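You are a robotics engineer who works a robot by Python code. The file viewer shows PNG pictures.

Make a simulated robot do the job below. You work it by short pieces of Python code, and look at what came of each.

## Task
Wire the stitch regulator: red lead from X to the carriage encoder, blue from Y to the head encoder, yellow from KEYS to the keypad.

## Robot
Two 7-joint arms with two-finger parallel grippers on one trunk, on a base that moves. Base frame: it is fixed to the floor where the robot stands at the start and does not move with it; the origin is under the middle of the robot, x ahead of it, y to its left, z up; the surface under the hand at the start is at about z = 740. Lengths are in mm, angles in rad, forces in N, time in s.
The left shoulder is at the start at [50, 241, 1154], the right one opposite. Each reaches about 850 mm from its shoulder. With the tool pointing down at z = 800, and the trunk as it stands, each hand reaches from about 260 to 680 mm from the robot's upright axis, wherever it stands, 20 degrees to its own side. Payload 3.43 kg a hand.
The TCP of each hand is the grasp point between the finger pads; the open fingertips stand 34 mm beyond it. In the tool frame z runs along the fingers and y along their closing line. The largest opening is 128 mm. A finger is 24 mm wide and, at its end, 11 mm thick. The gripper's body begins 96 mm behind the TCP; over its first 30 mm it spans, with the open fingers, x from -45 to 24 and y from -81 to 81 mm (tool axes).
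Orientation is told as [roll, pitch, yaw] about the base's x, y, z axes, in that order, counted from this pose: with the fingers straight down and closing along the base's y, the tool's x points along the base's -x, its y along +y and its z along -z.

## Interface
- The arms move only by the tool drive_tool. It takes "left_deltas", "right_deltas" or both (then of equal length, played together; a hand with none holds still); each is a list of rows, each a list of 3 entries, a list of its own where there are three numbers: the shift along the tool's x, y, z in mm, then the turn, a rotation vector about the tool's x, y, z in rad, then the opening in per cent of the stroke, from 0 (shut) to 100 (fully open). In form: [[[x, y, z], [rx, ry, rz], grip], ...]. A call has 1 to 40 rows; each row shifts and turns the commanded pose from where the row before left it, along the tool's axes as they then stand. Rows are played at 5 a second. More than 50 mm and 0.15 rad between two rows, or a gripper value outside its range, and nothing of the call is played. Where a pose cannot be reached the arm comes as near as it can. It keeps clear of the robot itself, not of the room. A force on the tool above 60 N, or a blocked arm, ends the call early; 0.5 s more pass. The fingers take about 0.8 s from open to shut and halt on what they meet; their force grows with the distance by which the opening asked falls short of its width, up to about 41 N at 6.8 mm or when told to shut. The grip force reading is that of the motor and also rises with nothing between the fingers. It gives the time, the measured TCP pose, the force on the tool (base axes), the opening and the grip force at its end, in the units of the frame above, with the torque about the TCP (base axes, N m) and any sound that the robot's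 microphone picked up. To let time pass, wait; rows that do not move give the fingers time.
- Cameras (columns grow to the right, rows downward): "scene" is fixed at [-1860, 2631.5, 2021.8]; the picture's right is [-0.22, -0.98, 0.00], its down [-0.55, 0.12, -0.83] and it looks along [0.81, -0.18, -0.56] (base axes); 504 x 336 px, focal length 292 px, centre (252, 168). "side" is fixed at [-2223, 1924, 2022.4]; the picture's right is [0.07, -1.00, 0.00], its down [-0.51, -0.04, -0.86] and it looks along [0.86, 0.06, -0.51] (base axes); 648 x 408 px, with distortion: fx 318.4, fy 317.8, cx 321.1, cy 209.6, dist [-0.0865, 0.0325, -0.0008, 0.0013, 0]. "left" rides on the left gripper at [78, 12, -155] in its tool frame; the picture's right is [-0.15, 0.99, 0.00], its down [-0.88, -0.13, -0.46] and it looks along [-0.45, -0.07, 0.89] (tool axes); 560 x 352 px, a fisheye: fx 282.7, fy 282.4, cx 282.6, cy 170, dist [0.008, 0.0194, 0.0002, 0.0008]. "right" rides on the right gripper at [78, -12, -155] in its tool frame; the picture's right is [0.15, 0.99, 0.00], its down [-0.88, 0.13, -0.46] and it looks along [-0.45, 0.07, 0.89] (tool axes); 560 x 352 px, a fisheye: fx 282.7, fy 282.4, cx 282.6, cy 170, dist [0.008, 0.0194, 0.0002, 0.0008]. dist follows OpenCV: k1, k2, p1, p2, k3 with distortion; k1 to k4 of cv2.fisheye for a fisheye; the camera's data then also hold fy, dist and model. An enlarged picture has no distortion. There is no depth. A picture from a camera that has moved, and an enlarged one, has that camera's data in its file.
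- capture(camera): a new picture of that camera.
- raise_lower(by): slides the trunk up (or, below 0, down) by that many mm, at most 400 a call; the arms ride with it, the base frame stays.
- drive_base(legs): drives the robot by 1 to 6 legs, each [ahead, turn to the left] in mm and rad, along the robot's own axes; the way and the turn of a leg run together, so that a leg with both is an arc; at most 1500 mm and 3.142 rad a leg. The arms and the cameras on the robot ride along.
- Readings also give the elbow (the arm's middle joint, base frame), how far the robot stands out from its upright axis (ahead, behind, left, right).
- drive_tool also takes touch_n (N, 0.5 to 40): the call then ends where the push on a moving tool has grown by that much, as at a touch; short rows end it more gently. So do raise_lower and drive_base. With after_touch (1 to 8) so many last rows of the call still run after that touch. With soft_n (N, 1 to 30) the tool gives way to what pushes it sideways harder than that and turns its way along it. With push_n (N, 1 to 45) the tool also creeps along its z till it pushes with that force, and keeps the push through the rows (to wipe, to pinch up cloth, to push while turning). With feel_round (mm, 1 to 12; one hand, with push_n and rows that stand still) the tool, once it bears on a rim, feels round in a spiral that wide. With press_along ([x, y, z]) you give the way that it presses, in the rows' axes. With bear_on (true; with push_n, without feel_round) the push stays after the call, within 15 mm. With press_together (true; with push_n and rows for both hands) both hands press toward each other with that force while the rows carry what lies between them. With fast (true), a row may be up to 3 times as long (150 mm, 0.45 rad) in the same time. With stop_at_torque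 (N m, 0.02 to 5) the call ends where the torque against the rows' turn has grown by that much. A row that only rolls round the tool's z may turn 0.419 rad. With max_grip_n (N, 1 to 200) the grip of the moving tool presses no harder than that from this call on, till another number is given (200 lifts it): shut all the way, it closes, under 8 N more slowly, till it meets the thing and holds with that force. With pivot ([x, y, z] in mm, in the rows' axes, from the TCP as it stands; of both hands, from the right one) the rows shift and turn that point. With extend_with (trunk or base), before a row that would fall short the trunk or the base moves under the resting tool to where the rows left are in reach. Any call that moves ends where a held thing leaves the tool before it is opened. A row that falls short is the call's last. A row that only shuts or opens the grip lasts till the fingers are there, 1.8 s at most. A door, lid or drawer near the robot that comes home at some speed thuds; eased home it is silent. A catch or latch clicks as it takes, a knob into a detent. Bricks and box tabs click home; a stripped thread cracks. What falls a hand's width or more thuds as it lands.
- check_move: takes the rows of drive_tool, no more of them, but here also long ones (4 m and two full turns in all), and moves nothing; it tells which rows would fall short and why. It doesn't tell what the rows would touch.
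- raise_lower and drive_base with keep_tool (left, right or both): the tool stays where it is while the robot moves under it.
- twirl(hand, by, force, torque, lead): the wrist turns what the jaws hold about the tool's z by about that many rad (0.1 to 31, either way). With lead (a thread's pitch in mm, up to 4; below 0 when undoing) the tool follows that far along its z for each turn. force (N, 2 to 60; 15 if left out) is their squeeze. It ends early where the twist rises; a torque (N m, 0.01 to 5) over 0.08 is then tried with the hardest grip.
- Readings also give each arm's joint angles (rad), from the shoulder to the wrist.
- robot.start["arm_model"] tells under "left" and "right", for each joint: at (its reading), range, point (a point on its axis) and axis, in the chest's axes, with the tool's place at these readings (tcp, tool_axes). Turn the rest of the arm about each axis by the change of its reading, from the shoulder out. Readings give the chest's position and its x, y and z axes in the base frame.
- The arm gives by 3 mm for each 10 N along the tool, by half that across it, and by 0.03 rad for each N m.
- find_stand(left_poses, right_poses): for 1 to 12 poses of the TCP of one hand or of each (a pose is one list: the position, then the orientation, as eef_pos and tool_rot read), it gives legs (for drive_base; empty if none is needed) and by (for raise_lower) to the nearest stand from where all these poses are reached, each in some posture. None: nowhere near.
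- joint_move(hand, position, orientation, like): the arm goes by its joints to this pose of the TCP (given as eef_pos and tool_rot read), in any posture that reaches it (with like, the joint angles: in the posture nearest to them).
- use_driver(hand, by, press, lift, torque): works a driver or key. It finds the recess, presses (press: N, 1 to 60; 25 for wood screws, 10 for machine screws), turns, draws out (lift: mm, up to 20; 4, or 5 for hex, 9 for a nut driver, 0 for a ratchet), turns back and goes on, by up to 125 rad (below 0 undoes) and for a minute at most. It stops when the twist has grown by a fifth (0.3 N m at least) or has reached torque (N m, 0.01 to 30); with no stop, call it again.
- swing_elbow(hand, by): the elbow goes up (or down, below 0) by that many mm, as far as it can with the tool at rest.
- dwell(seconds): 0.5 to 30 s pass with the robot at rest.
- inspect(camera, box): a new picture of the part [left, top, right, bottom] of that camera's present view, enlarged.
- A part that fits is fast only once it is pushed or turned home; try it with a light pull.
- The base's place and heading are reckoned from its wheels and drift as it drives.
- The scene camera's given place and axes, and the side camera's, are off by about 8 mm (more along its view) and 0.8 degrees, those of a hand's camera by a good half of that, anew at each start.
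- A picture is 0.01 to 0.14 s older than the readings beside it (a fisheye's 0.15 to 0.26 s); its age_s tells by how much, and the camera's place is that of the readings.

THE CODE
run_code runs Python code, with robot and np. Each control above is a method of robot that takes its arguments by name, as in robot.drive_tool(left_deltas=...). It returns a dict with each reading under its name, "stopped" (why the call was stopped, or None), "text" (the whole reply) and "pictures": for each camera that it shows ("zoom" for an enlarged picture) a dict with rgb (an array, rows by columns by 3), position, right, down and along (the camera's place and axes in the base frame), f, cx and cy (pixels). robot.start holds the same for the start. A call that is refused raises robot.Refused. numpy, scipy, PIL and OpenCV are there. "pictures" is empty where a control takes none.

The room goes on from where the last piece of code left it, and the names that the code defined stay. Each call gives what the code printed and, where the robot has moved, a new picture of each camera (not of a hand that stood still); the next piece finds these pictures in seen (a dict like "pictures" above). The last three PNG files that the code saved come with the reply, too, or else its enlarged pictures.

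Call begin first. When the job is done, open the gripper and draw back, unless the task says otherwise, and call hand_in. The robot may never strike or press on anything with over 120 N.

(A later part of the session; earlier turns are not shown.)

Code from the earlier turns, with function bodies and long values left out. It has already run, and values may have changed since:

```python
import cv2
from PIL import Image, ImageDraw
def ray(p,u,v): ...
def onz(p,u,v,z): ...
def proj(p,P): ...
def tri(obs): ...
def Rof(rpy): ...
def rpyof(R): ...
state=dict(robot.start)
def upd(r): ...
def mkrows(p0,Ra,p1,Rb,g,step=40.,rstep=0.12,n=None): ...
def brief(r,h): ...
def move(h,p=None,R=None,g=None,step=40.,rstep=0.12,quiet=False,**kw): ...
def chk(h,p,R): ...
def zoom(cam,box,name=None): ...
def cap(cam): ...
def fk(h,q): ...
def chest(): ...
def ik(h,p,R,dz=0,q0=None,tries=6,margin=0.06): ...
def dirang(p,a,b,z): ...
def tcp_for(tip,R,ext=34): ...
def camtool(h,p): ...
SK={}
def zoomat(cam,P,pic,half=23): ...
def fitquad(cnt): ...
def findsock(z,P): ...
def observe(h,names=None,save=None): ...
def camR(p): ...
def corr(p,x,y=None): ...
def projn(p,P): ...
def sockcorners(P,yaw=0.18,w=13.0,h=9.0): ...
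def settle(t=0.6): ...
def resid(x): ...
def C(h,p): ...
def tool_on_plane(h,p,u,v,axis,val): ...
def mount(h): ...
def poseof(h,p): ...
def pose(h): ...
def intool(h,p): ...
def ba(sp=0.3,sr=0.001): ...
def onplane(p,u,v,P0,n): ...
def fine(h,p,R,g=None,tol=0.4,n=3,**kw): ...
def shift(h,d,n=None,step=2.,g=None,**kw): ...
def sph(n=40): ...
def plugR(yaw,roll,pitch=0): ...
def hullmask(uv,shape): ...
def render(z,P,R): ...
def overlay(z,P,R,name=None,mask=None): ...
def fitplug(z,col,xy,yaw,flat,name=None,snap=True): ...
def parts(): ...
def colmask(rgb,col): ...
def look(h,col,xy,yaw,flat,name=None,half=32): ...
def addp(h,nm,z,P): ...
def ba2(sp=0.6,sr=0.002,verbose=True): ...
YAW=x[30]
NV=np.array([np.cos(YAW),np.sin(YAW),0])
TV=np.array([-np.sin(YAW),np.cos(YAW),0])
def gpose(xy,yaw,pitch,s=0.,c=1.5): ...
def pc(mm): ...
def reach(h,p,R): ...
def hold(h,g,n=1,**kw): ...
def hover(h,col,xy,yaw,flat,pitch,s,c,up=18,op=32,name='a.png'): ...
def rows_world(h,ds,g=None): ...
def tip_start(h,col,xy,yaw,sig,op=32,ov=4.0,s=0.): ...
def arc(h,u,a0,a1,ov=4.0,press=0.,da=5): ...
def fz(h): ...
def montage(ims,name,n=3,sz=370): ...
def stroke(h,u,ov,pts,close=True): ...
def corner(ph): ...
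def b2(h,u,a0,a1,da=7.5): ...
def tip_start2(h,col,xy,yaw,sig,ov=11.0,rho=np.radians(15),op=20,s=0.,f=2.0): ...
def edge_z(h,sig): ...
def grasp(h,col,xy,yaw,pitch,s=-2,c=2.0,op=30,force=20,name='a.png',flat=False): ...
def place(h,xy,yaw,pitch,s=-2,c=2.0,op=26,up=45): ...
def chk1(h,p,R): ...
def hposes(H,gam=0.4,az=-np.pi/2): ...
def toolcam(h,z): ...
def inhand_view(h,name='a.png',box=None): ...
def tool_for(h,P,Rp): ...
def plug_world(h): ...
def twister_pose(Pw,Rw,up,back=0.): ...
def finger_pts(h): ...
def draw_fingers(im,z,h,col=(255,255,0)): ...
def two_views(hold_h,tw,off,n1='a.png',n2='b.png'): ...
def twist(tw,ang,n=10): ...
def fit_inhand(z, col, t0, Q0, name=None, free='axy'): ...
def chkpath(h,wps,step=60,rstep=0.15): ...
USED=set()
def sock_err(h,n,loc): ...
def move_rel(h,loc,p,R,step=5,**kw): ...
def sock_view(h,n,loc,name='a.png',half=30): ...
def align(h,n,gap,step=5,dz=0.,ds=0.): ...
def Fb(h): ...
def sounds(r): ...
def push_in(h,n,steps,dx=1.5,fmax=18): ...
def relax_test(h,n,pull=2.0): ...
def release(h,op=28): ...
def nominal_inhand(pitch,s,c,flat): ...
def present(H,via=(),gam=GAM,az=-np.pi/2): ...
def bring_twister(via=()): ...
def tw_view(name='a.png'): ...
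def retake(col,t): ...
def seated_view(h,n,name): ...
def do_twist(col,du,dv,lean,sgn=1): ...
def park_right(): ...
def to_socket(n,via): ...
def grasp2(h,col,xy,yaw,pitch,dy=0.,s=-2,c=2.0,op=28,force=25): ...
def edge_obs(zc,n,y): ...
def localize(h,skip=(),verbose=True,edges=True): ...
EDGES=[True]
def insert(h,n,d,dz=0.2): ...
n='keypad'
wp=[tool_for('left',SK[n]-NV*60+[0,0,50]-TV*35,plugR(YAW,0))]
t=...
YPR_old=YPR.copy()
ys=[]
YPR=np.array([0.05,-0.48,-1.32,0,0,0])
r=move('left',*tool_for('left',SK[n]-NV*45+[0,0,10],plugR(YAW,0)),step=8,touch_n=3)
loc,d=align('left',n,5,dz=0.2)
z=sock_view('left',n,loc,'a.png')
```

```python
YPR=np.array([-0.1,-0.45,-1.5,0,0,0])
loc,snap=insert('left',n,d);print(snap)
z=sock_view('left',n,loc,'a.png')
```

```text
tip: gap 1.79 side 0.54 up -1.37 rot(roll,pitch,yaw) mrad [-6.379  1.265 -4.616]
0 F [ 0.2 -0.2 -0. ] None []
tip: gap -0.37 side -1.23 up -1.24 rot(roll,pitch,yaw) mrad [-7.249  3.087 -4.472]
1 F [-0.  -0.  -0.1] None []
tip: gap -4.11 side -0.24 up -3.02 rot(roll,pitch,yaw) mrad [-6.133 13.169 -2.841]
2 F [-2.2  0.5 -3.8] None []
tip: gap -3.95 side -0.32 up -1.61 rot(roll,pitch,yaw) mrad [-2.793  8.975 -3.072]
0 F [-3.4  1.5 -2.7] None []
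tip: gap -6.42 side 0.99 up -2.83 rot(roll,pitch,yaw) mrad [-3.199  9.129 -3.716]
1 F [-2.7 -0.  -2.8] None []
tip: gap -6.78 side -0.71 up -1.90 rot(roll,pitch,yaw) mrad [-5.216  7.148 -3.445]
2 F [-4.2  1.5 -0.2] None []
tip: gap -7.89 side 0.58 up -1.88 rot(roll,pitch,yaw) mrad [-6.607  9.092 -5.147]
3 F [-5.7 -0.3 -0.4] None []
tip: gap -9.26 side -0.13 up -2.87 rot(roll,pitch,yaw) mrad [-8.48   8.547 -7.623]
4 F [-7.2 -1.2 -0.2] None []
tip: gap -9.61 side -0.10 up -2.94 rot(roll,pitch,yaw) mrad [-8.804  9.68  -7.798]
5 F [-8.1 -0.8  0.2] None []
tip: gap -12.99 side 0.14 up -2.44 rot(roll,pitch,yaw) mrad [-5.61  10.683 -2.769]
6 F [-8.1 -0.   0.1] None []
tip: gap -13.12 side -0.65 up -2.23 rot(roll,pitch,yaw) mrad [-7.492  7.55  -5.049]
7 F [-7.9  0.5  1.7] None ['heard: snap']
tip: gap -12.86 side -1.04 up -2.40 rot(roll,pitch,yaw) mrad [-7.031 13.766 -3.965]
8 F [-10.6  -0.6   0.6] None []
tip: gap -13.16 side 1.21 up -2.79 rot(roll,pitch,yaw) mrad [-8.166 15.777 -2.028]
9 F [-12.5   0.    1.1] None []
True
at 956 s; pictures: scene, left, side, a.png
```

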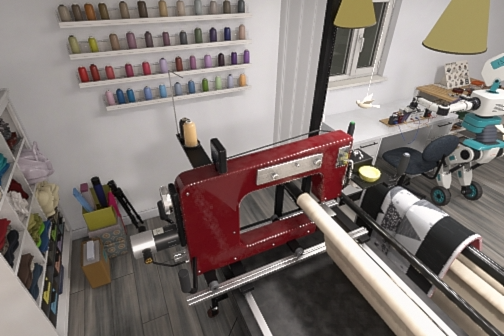

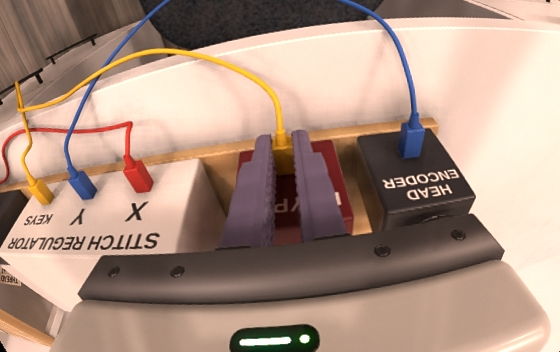

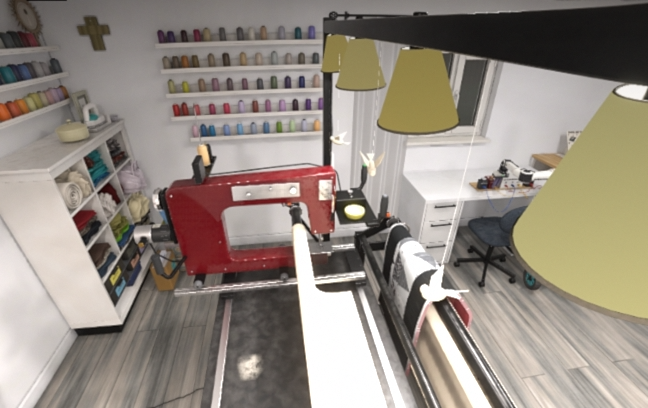

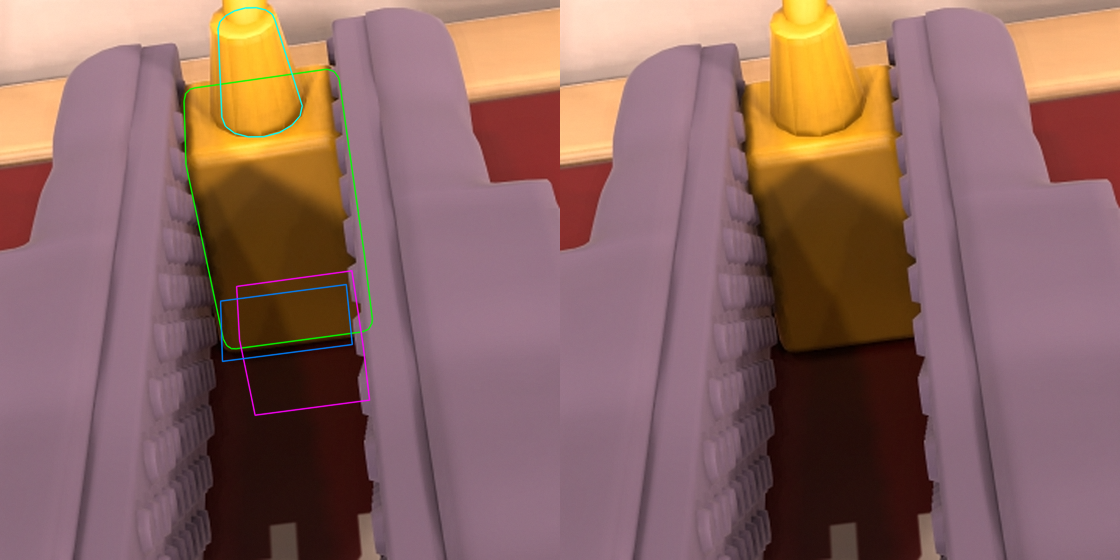

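```python
relax_test('left',n)
print(Fb('left'))
```

```text
F [-10.9  -0.2   0.6] []
F [-6.2  0.1 -0.7] []
F [-3.8  0.6 -0.7] []
F [-1.6  0.3 -0.7] []
F [ 4.6  0.  -1.6] []
tip: gap -13.70 side -0.36 up -2.41 rot(roll,pitch,yaw) mrad [-5.509 -4.301 -4.036]
F [ 0.5 -0.4 -2.2]
tip: gap -13.83 side 1.12 up -2.64 rot(roll,pitch,yaw) mrad [-8.527  3.842 -4.936]
[ 0.5 -0.4 -2.2]
at 962 s; pictures: scene, side
```

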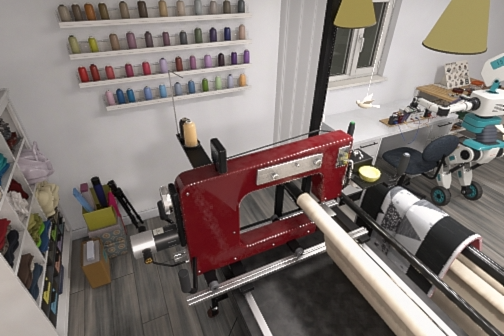

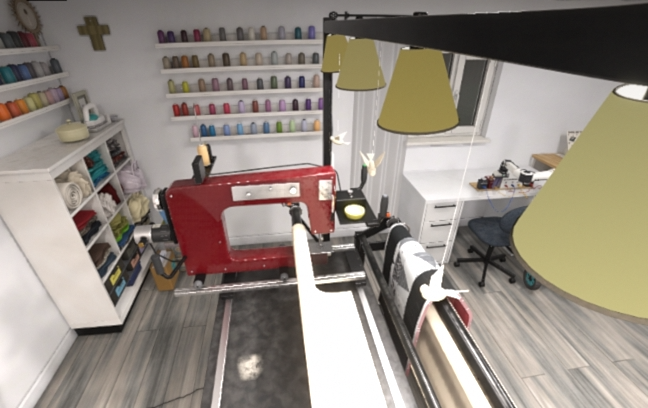

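```python
release('left');USED.add('keypad')
seated_view('left','keypad','a.png')
print(pose('left')[0],state['left_joint angles'])
```

```text
None
loc [] res [] dP [-0.1  -0.45 -1.5 ] drot [0. 0. 0.]
[334.531 562.808 888.965] [1.684, 1.869, -1.475, 1.915, 1.555, -1.506, 0.218]
at 968 s; pictures: scene, left, side, a.png
```

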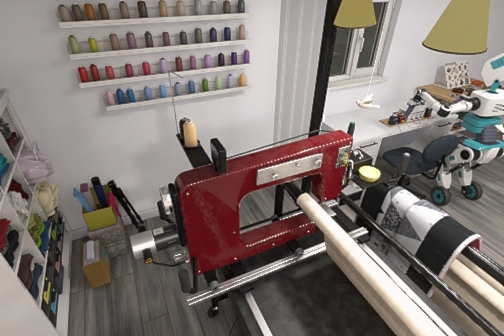

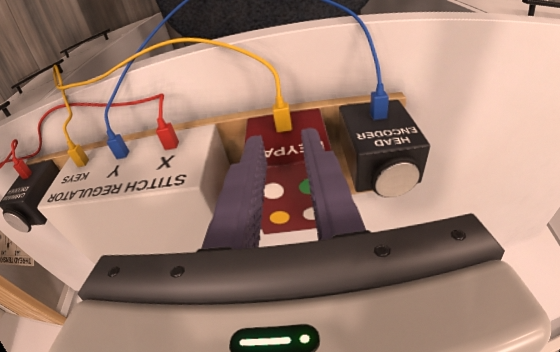

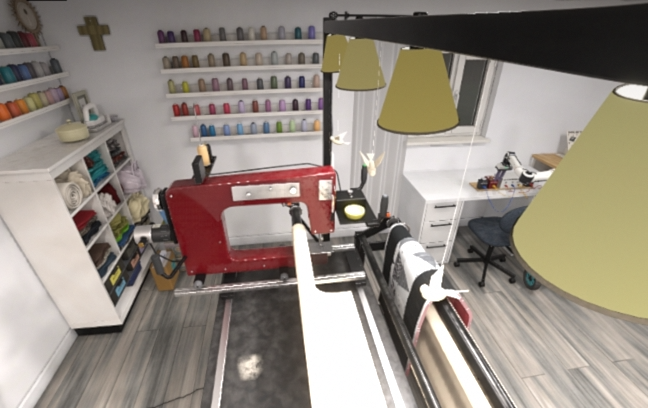

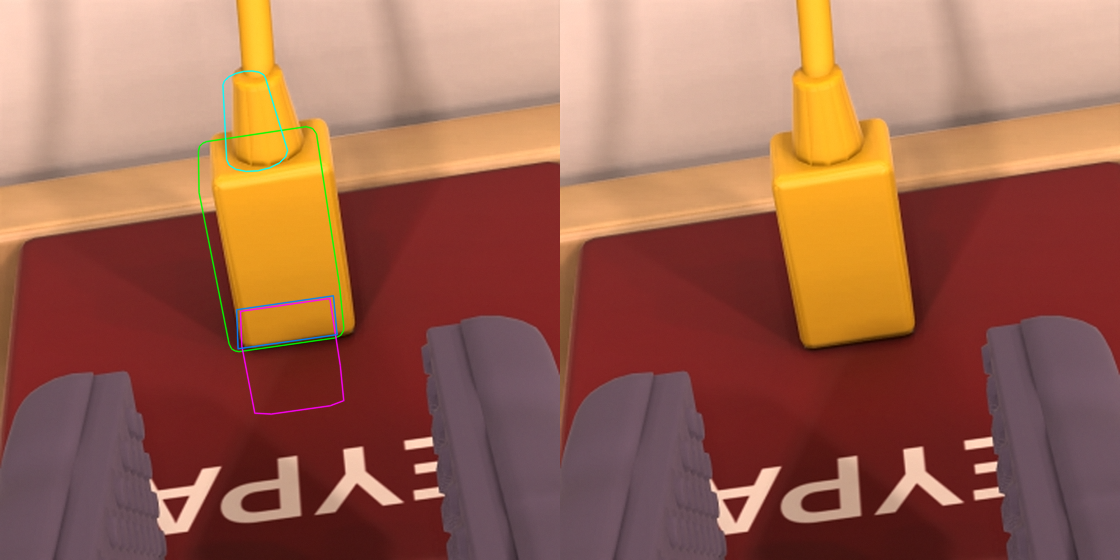

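```python
P,R=pose('left')
wp=[(np.array([335,540,950.]),R),(np.array([370,430,970.]),R)]
t=chkpath('left',wp);print(t);assert 'every row' in t
for p_,R_ in wp:
    r=move('left',p_,R_,g=100,step=20);assert not r['stopped']
settle()
pic=C('left',cap('left'));tiles=[]
for k in ['carr','KEYS','Y','X','keypad','head']:
    z=zoomat('left',SK[k]-NV*12,pic,24)
    tiles.append(np.zeros((373,373,3),np.uint8) if z is None else np.array(Image.fromarray(z['rgb']).resize((373,373))))
Image.fromarray(np.concatenate([np.concatenate(tiles[:3],1),np.concatenate(tiles[3:],1)],0)).save('a.png')
z=zoom('right',[215,20,335,140]);Image.fromarray(z['rgb']).save('b.png')
```

```text
every row is in reach
left t 969.0 pos [333.3, 539.3, 948.9] rot [0.0, -0.28, 0.175] F [0.0, -0.5, 0.3] w 127.9 gf 0.1 STOP: None
left t 970.6 pos [371.1, 428.3, 969.5] rot [-0.007, -0.277, 0.178] F [-0.5, 0.3, -0.6] w 127.9 gf 0.0 STOP: None
at 971 s; pictures: scene, left, side, a.png, b.png
```

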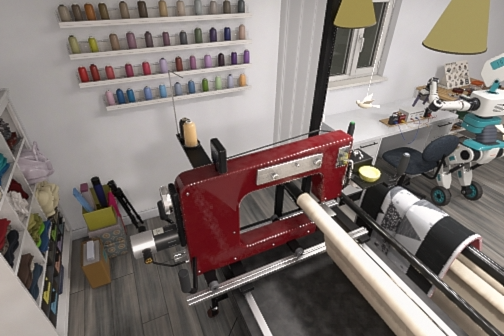

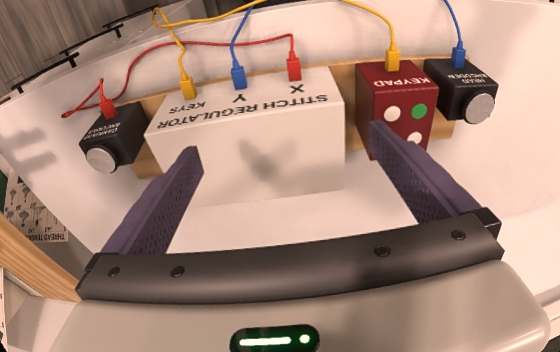

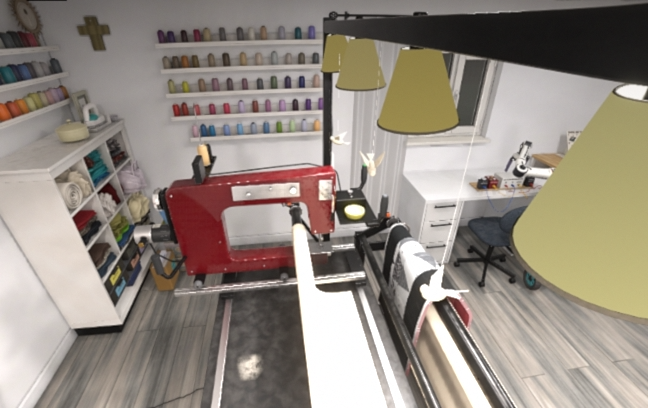

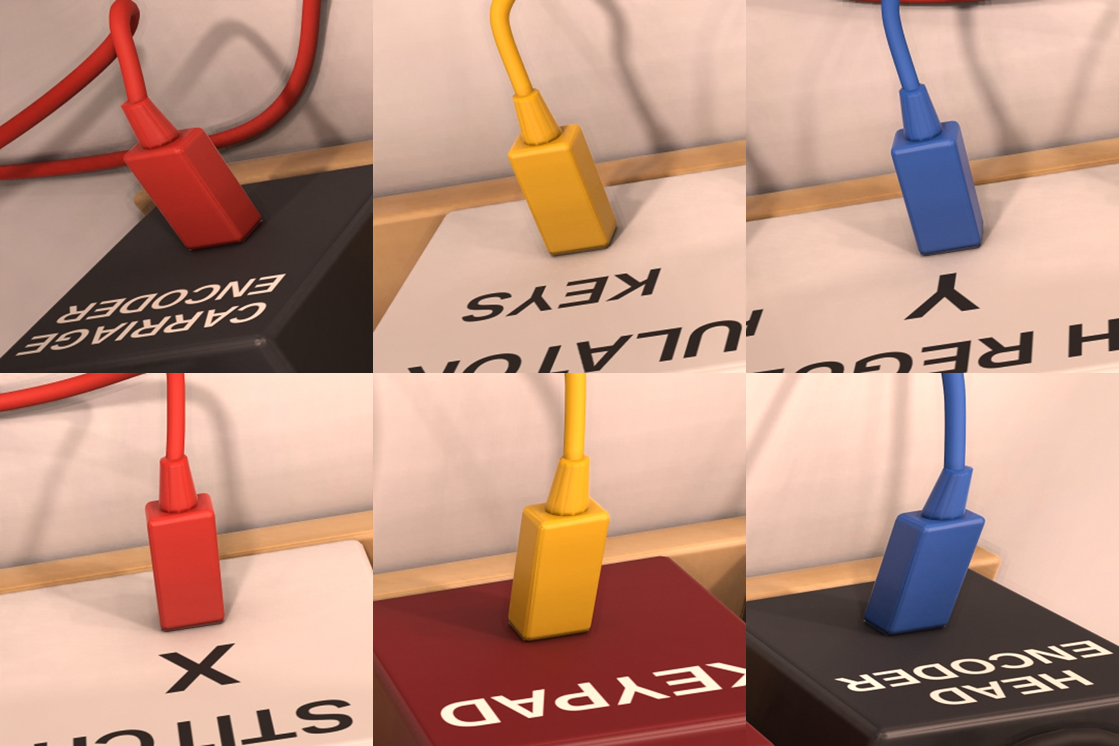

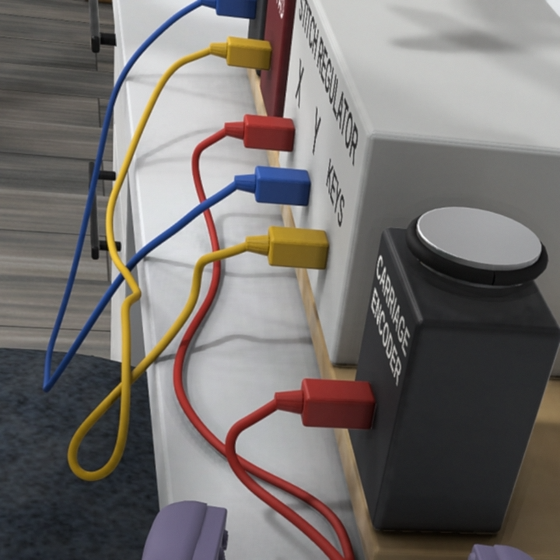

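```python
P,R=pose('left')
wp=[(np.array([380,330,1030.]),R)]
t=chkpath('left',wp);print(t)
if 'every row' in t: move('left',*wp[0],g=100,step=20)
wr=[(np.array([420,-200,1000.]),Rof([0,0.9,-1.57]))]
t=chkpath('right',wr);print(t)
if 'every row' in t: move('right',*wr[0],g=100,step=20)
r=robot.dwell(seconds=5);print(r['text'][:900])
pic=C('left',cap('left'));tiles=[]
for k in ['carr','KEYS','Y','X','keypad','head']:
    z=zoomat('left',SK[k]-NV*12,pic,22)
    tiles.append(np.zeros((373,373,3),np.uint8) if z is None else np.array(Image.fromarray(z['rgb']).resize((373,373))))
Image.fromarray(np.concatenate([np.concatenate(tiles[:3],1),np.concatenate(tiles[3:],1)],0)).save('a.png')
Image.fromarray(zoom('side',[440,140,570,225])['rgb']).save('b.png')
```

```text
every row is in reach
left t 972.8 pos [379.0, 333.2, 1028.8] rot [-0.007, -0.276, 0.18] F [-0.2, 0.5, 0.1] w 127.9 gf 0.1 STOP: None
every row is in reach
right t 975.0 pos [421.6, -200.3, 1001.6] rot [0.001, 0.9, -1.572] F [0.6, 0.1, -0.4] w 127.8 gf 0.1 STOP: None
clock: 980.0
left_eef_pos: [379.0, 333.3, 1028.4]
left_tool_rot: [-0.007, -0.277, 0.179]
left_wrist_force: [0.3, -0.7, -0.7]
left_mean force: [-0.04, -0.05, 0.04]
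left_moment: [0.02, -0.03, -0.02]
left_gripper_width: 127.9
left_grasp_force: 0.0
left_joint angles: [1.888, 1.229, -1.199, 2.084, 1.77, -1.951, 1.058]
left_elbow: [161.2, 528.1, 1100.1]
right_eef_pos: [421.5, -200.1, 1001.6]
right_tool_rot: [0.001, 0.901, -1.57]
right_wrist_force: [0.2, -0.6, 0.2]
right_mean force: [-0.12, -0.1, 0.0]
right_moment: [-0.01, -0.01, 0.0]
right_gripper_width: 127.8
right_grasp_force: 0.1
right_joint angles: [1.026, 1.058, -0.545, 1.805, -1.005, 1.555, -0.789]
right_elbow: [198.8, -500.7, 986.2]
trunk travel left (down, up): [-228.0, 173.0]
robot x, y, heading: [-2.0, 1.0, 0.0]
stands out: [503.0, 280.0, 594.0, 578.0]
chest position: [-2.3, 2.3, 1055.9]
chest axes: [[1.0, 0.0015, 0.0], [-0.0015, 1.0
at 980 s; pictures: scene, right, left, side, a.png, b.png
```

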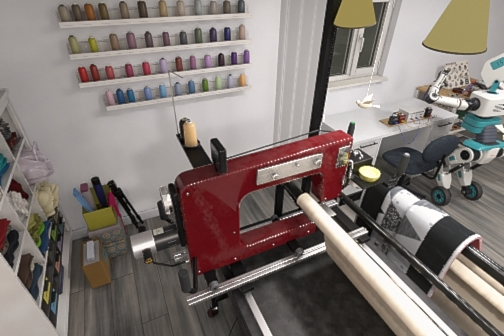

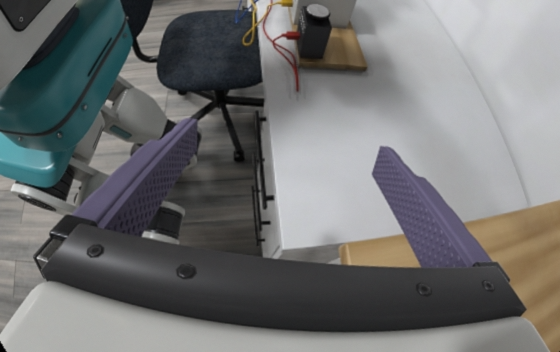

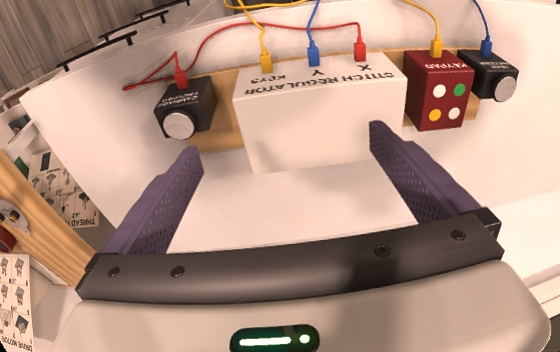

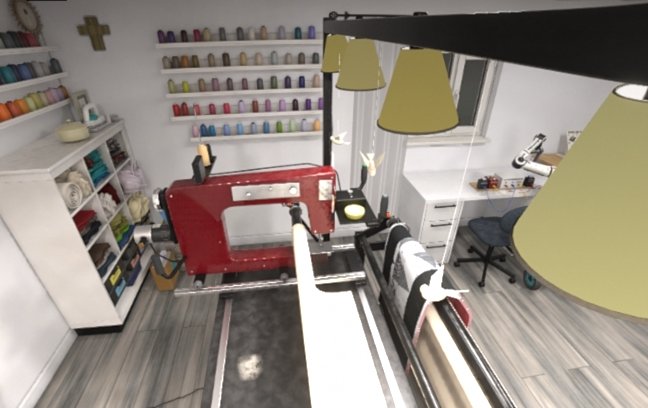

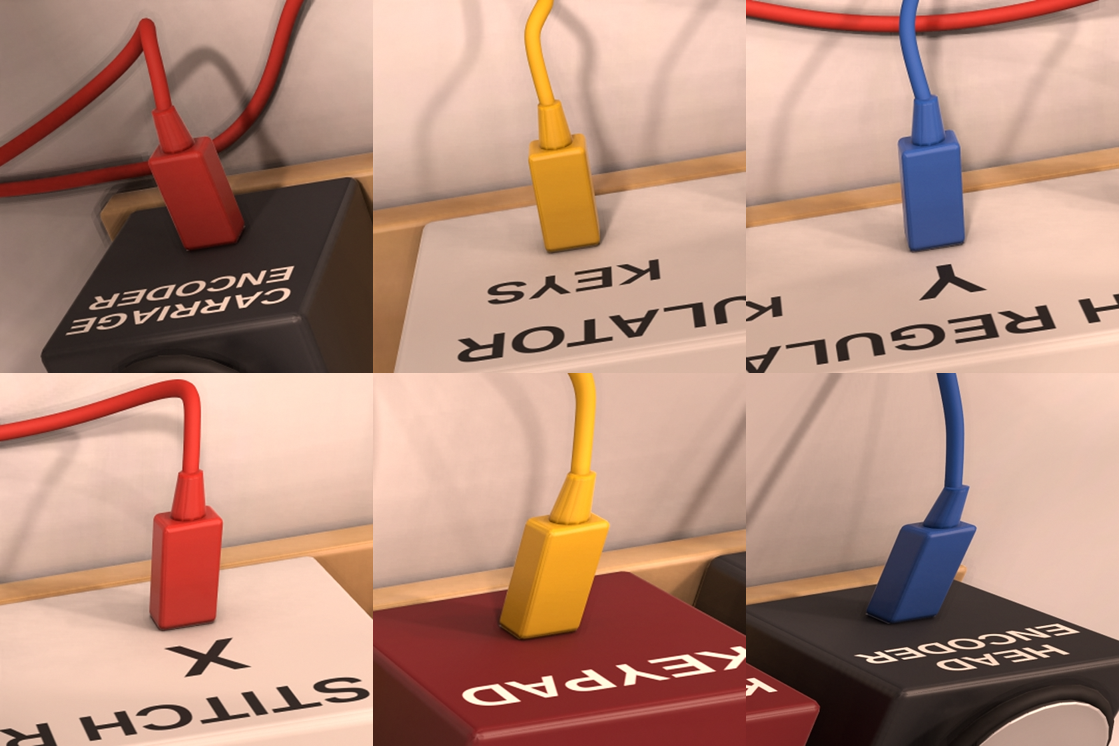

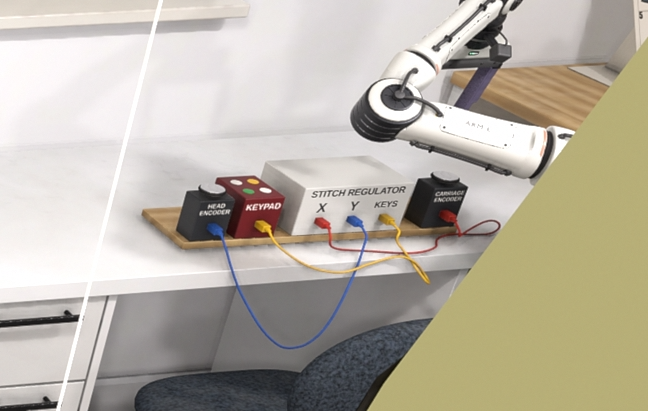

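Request:
hand_in()

```text
Handed in.
```

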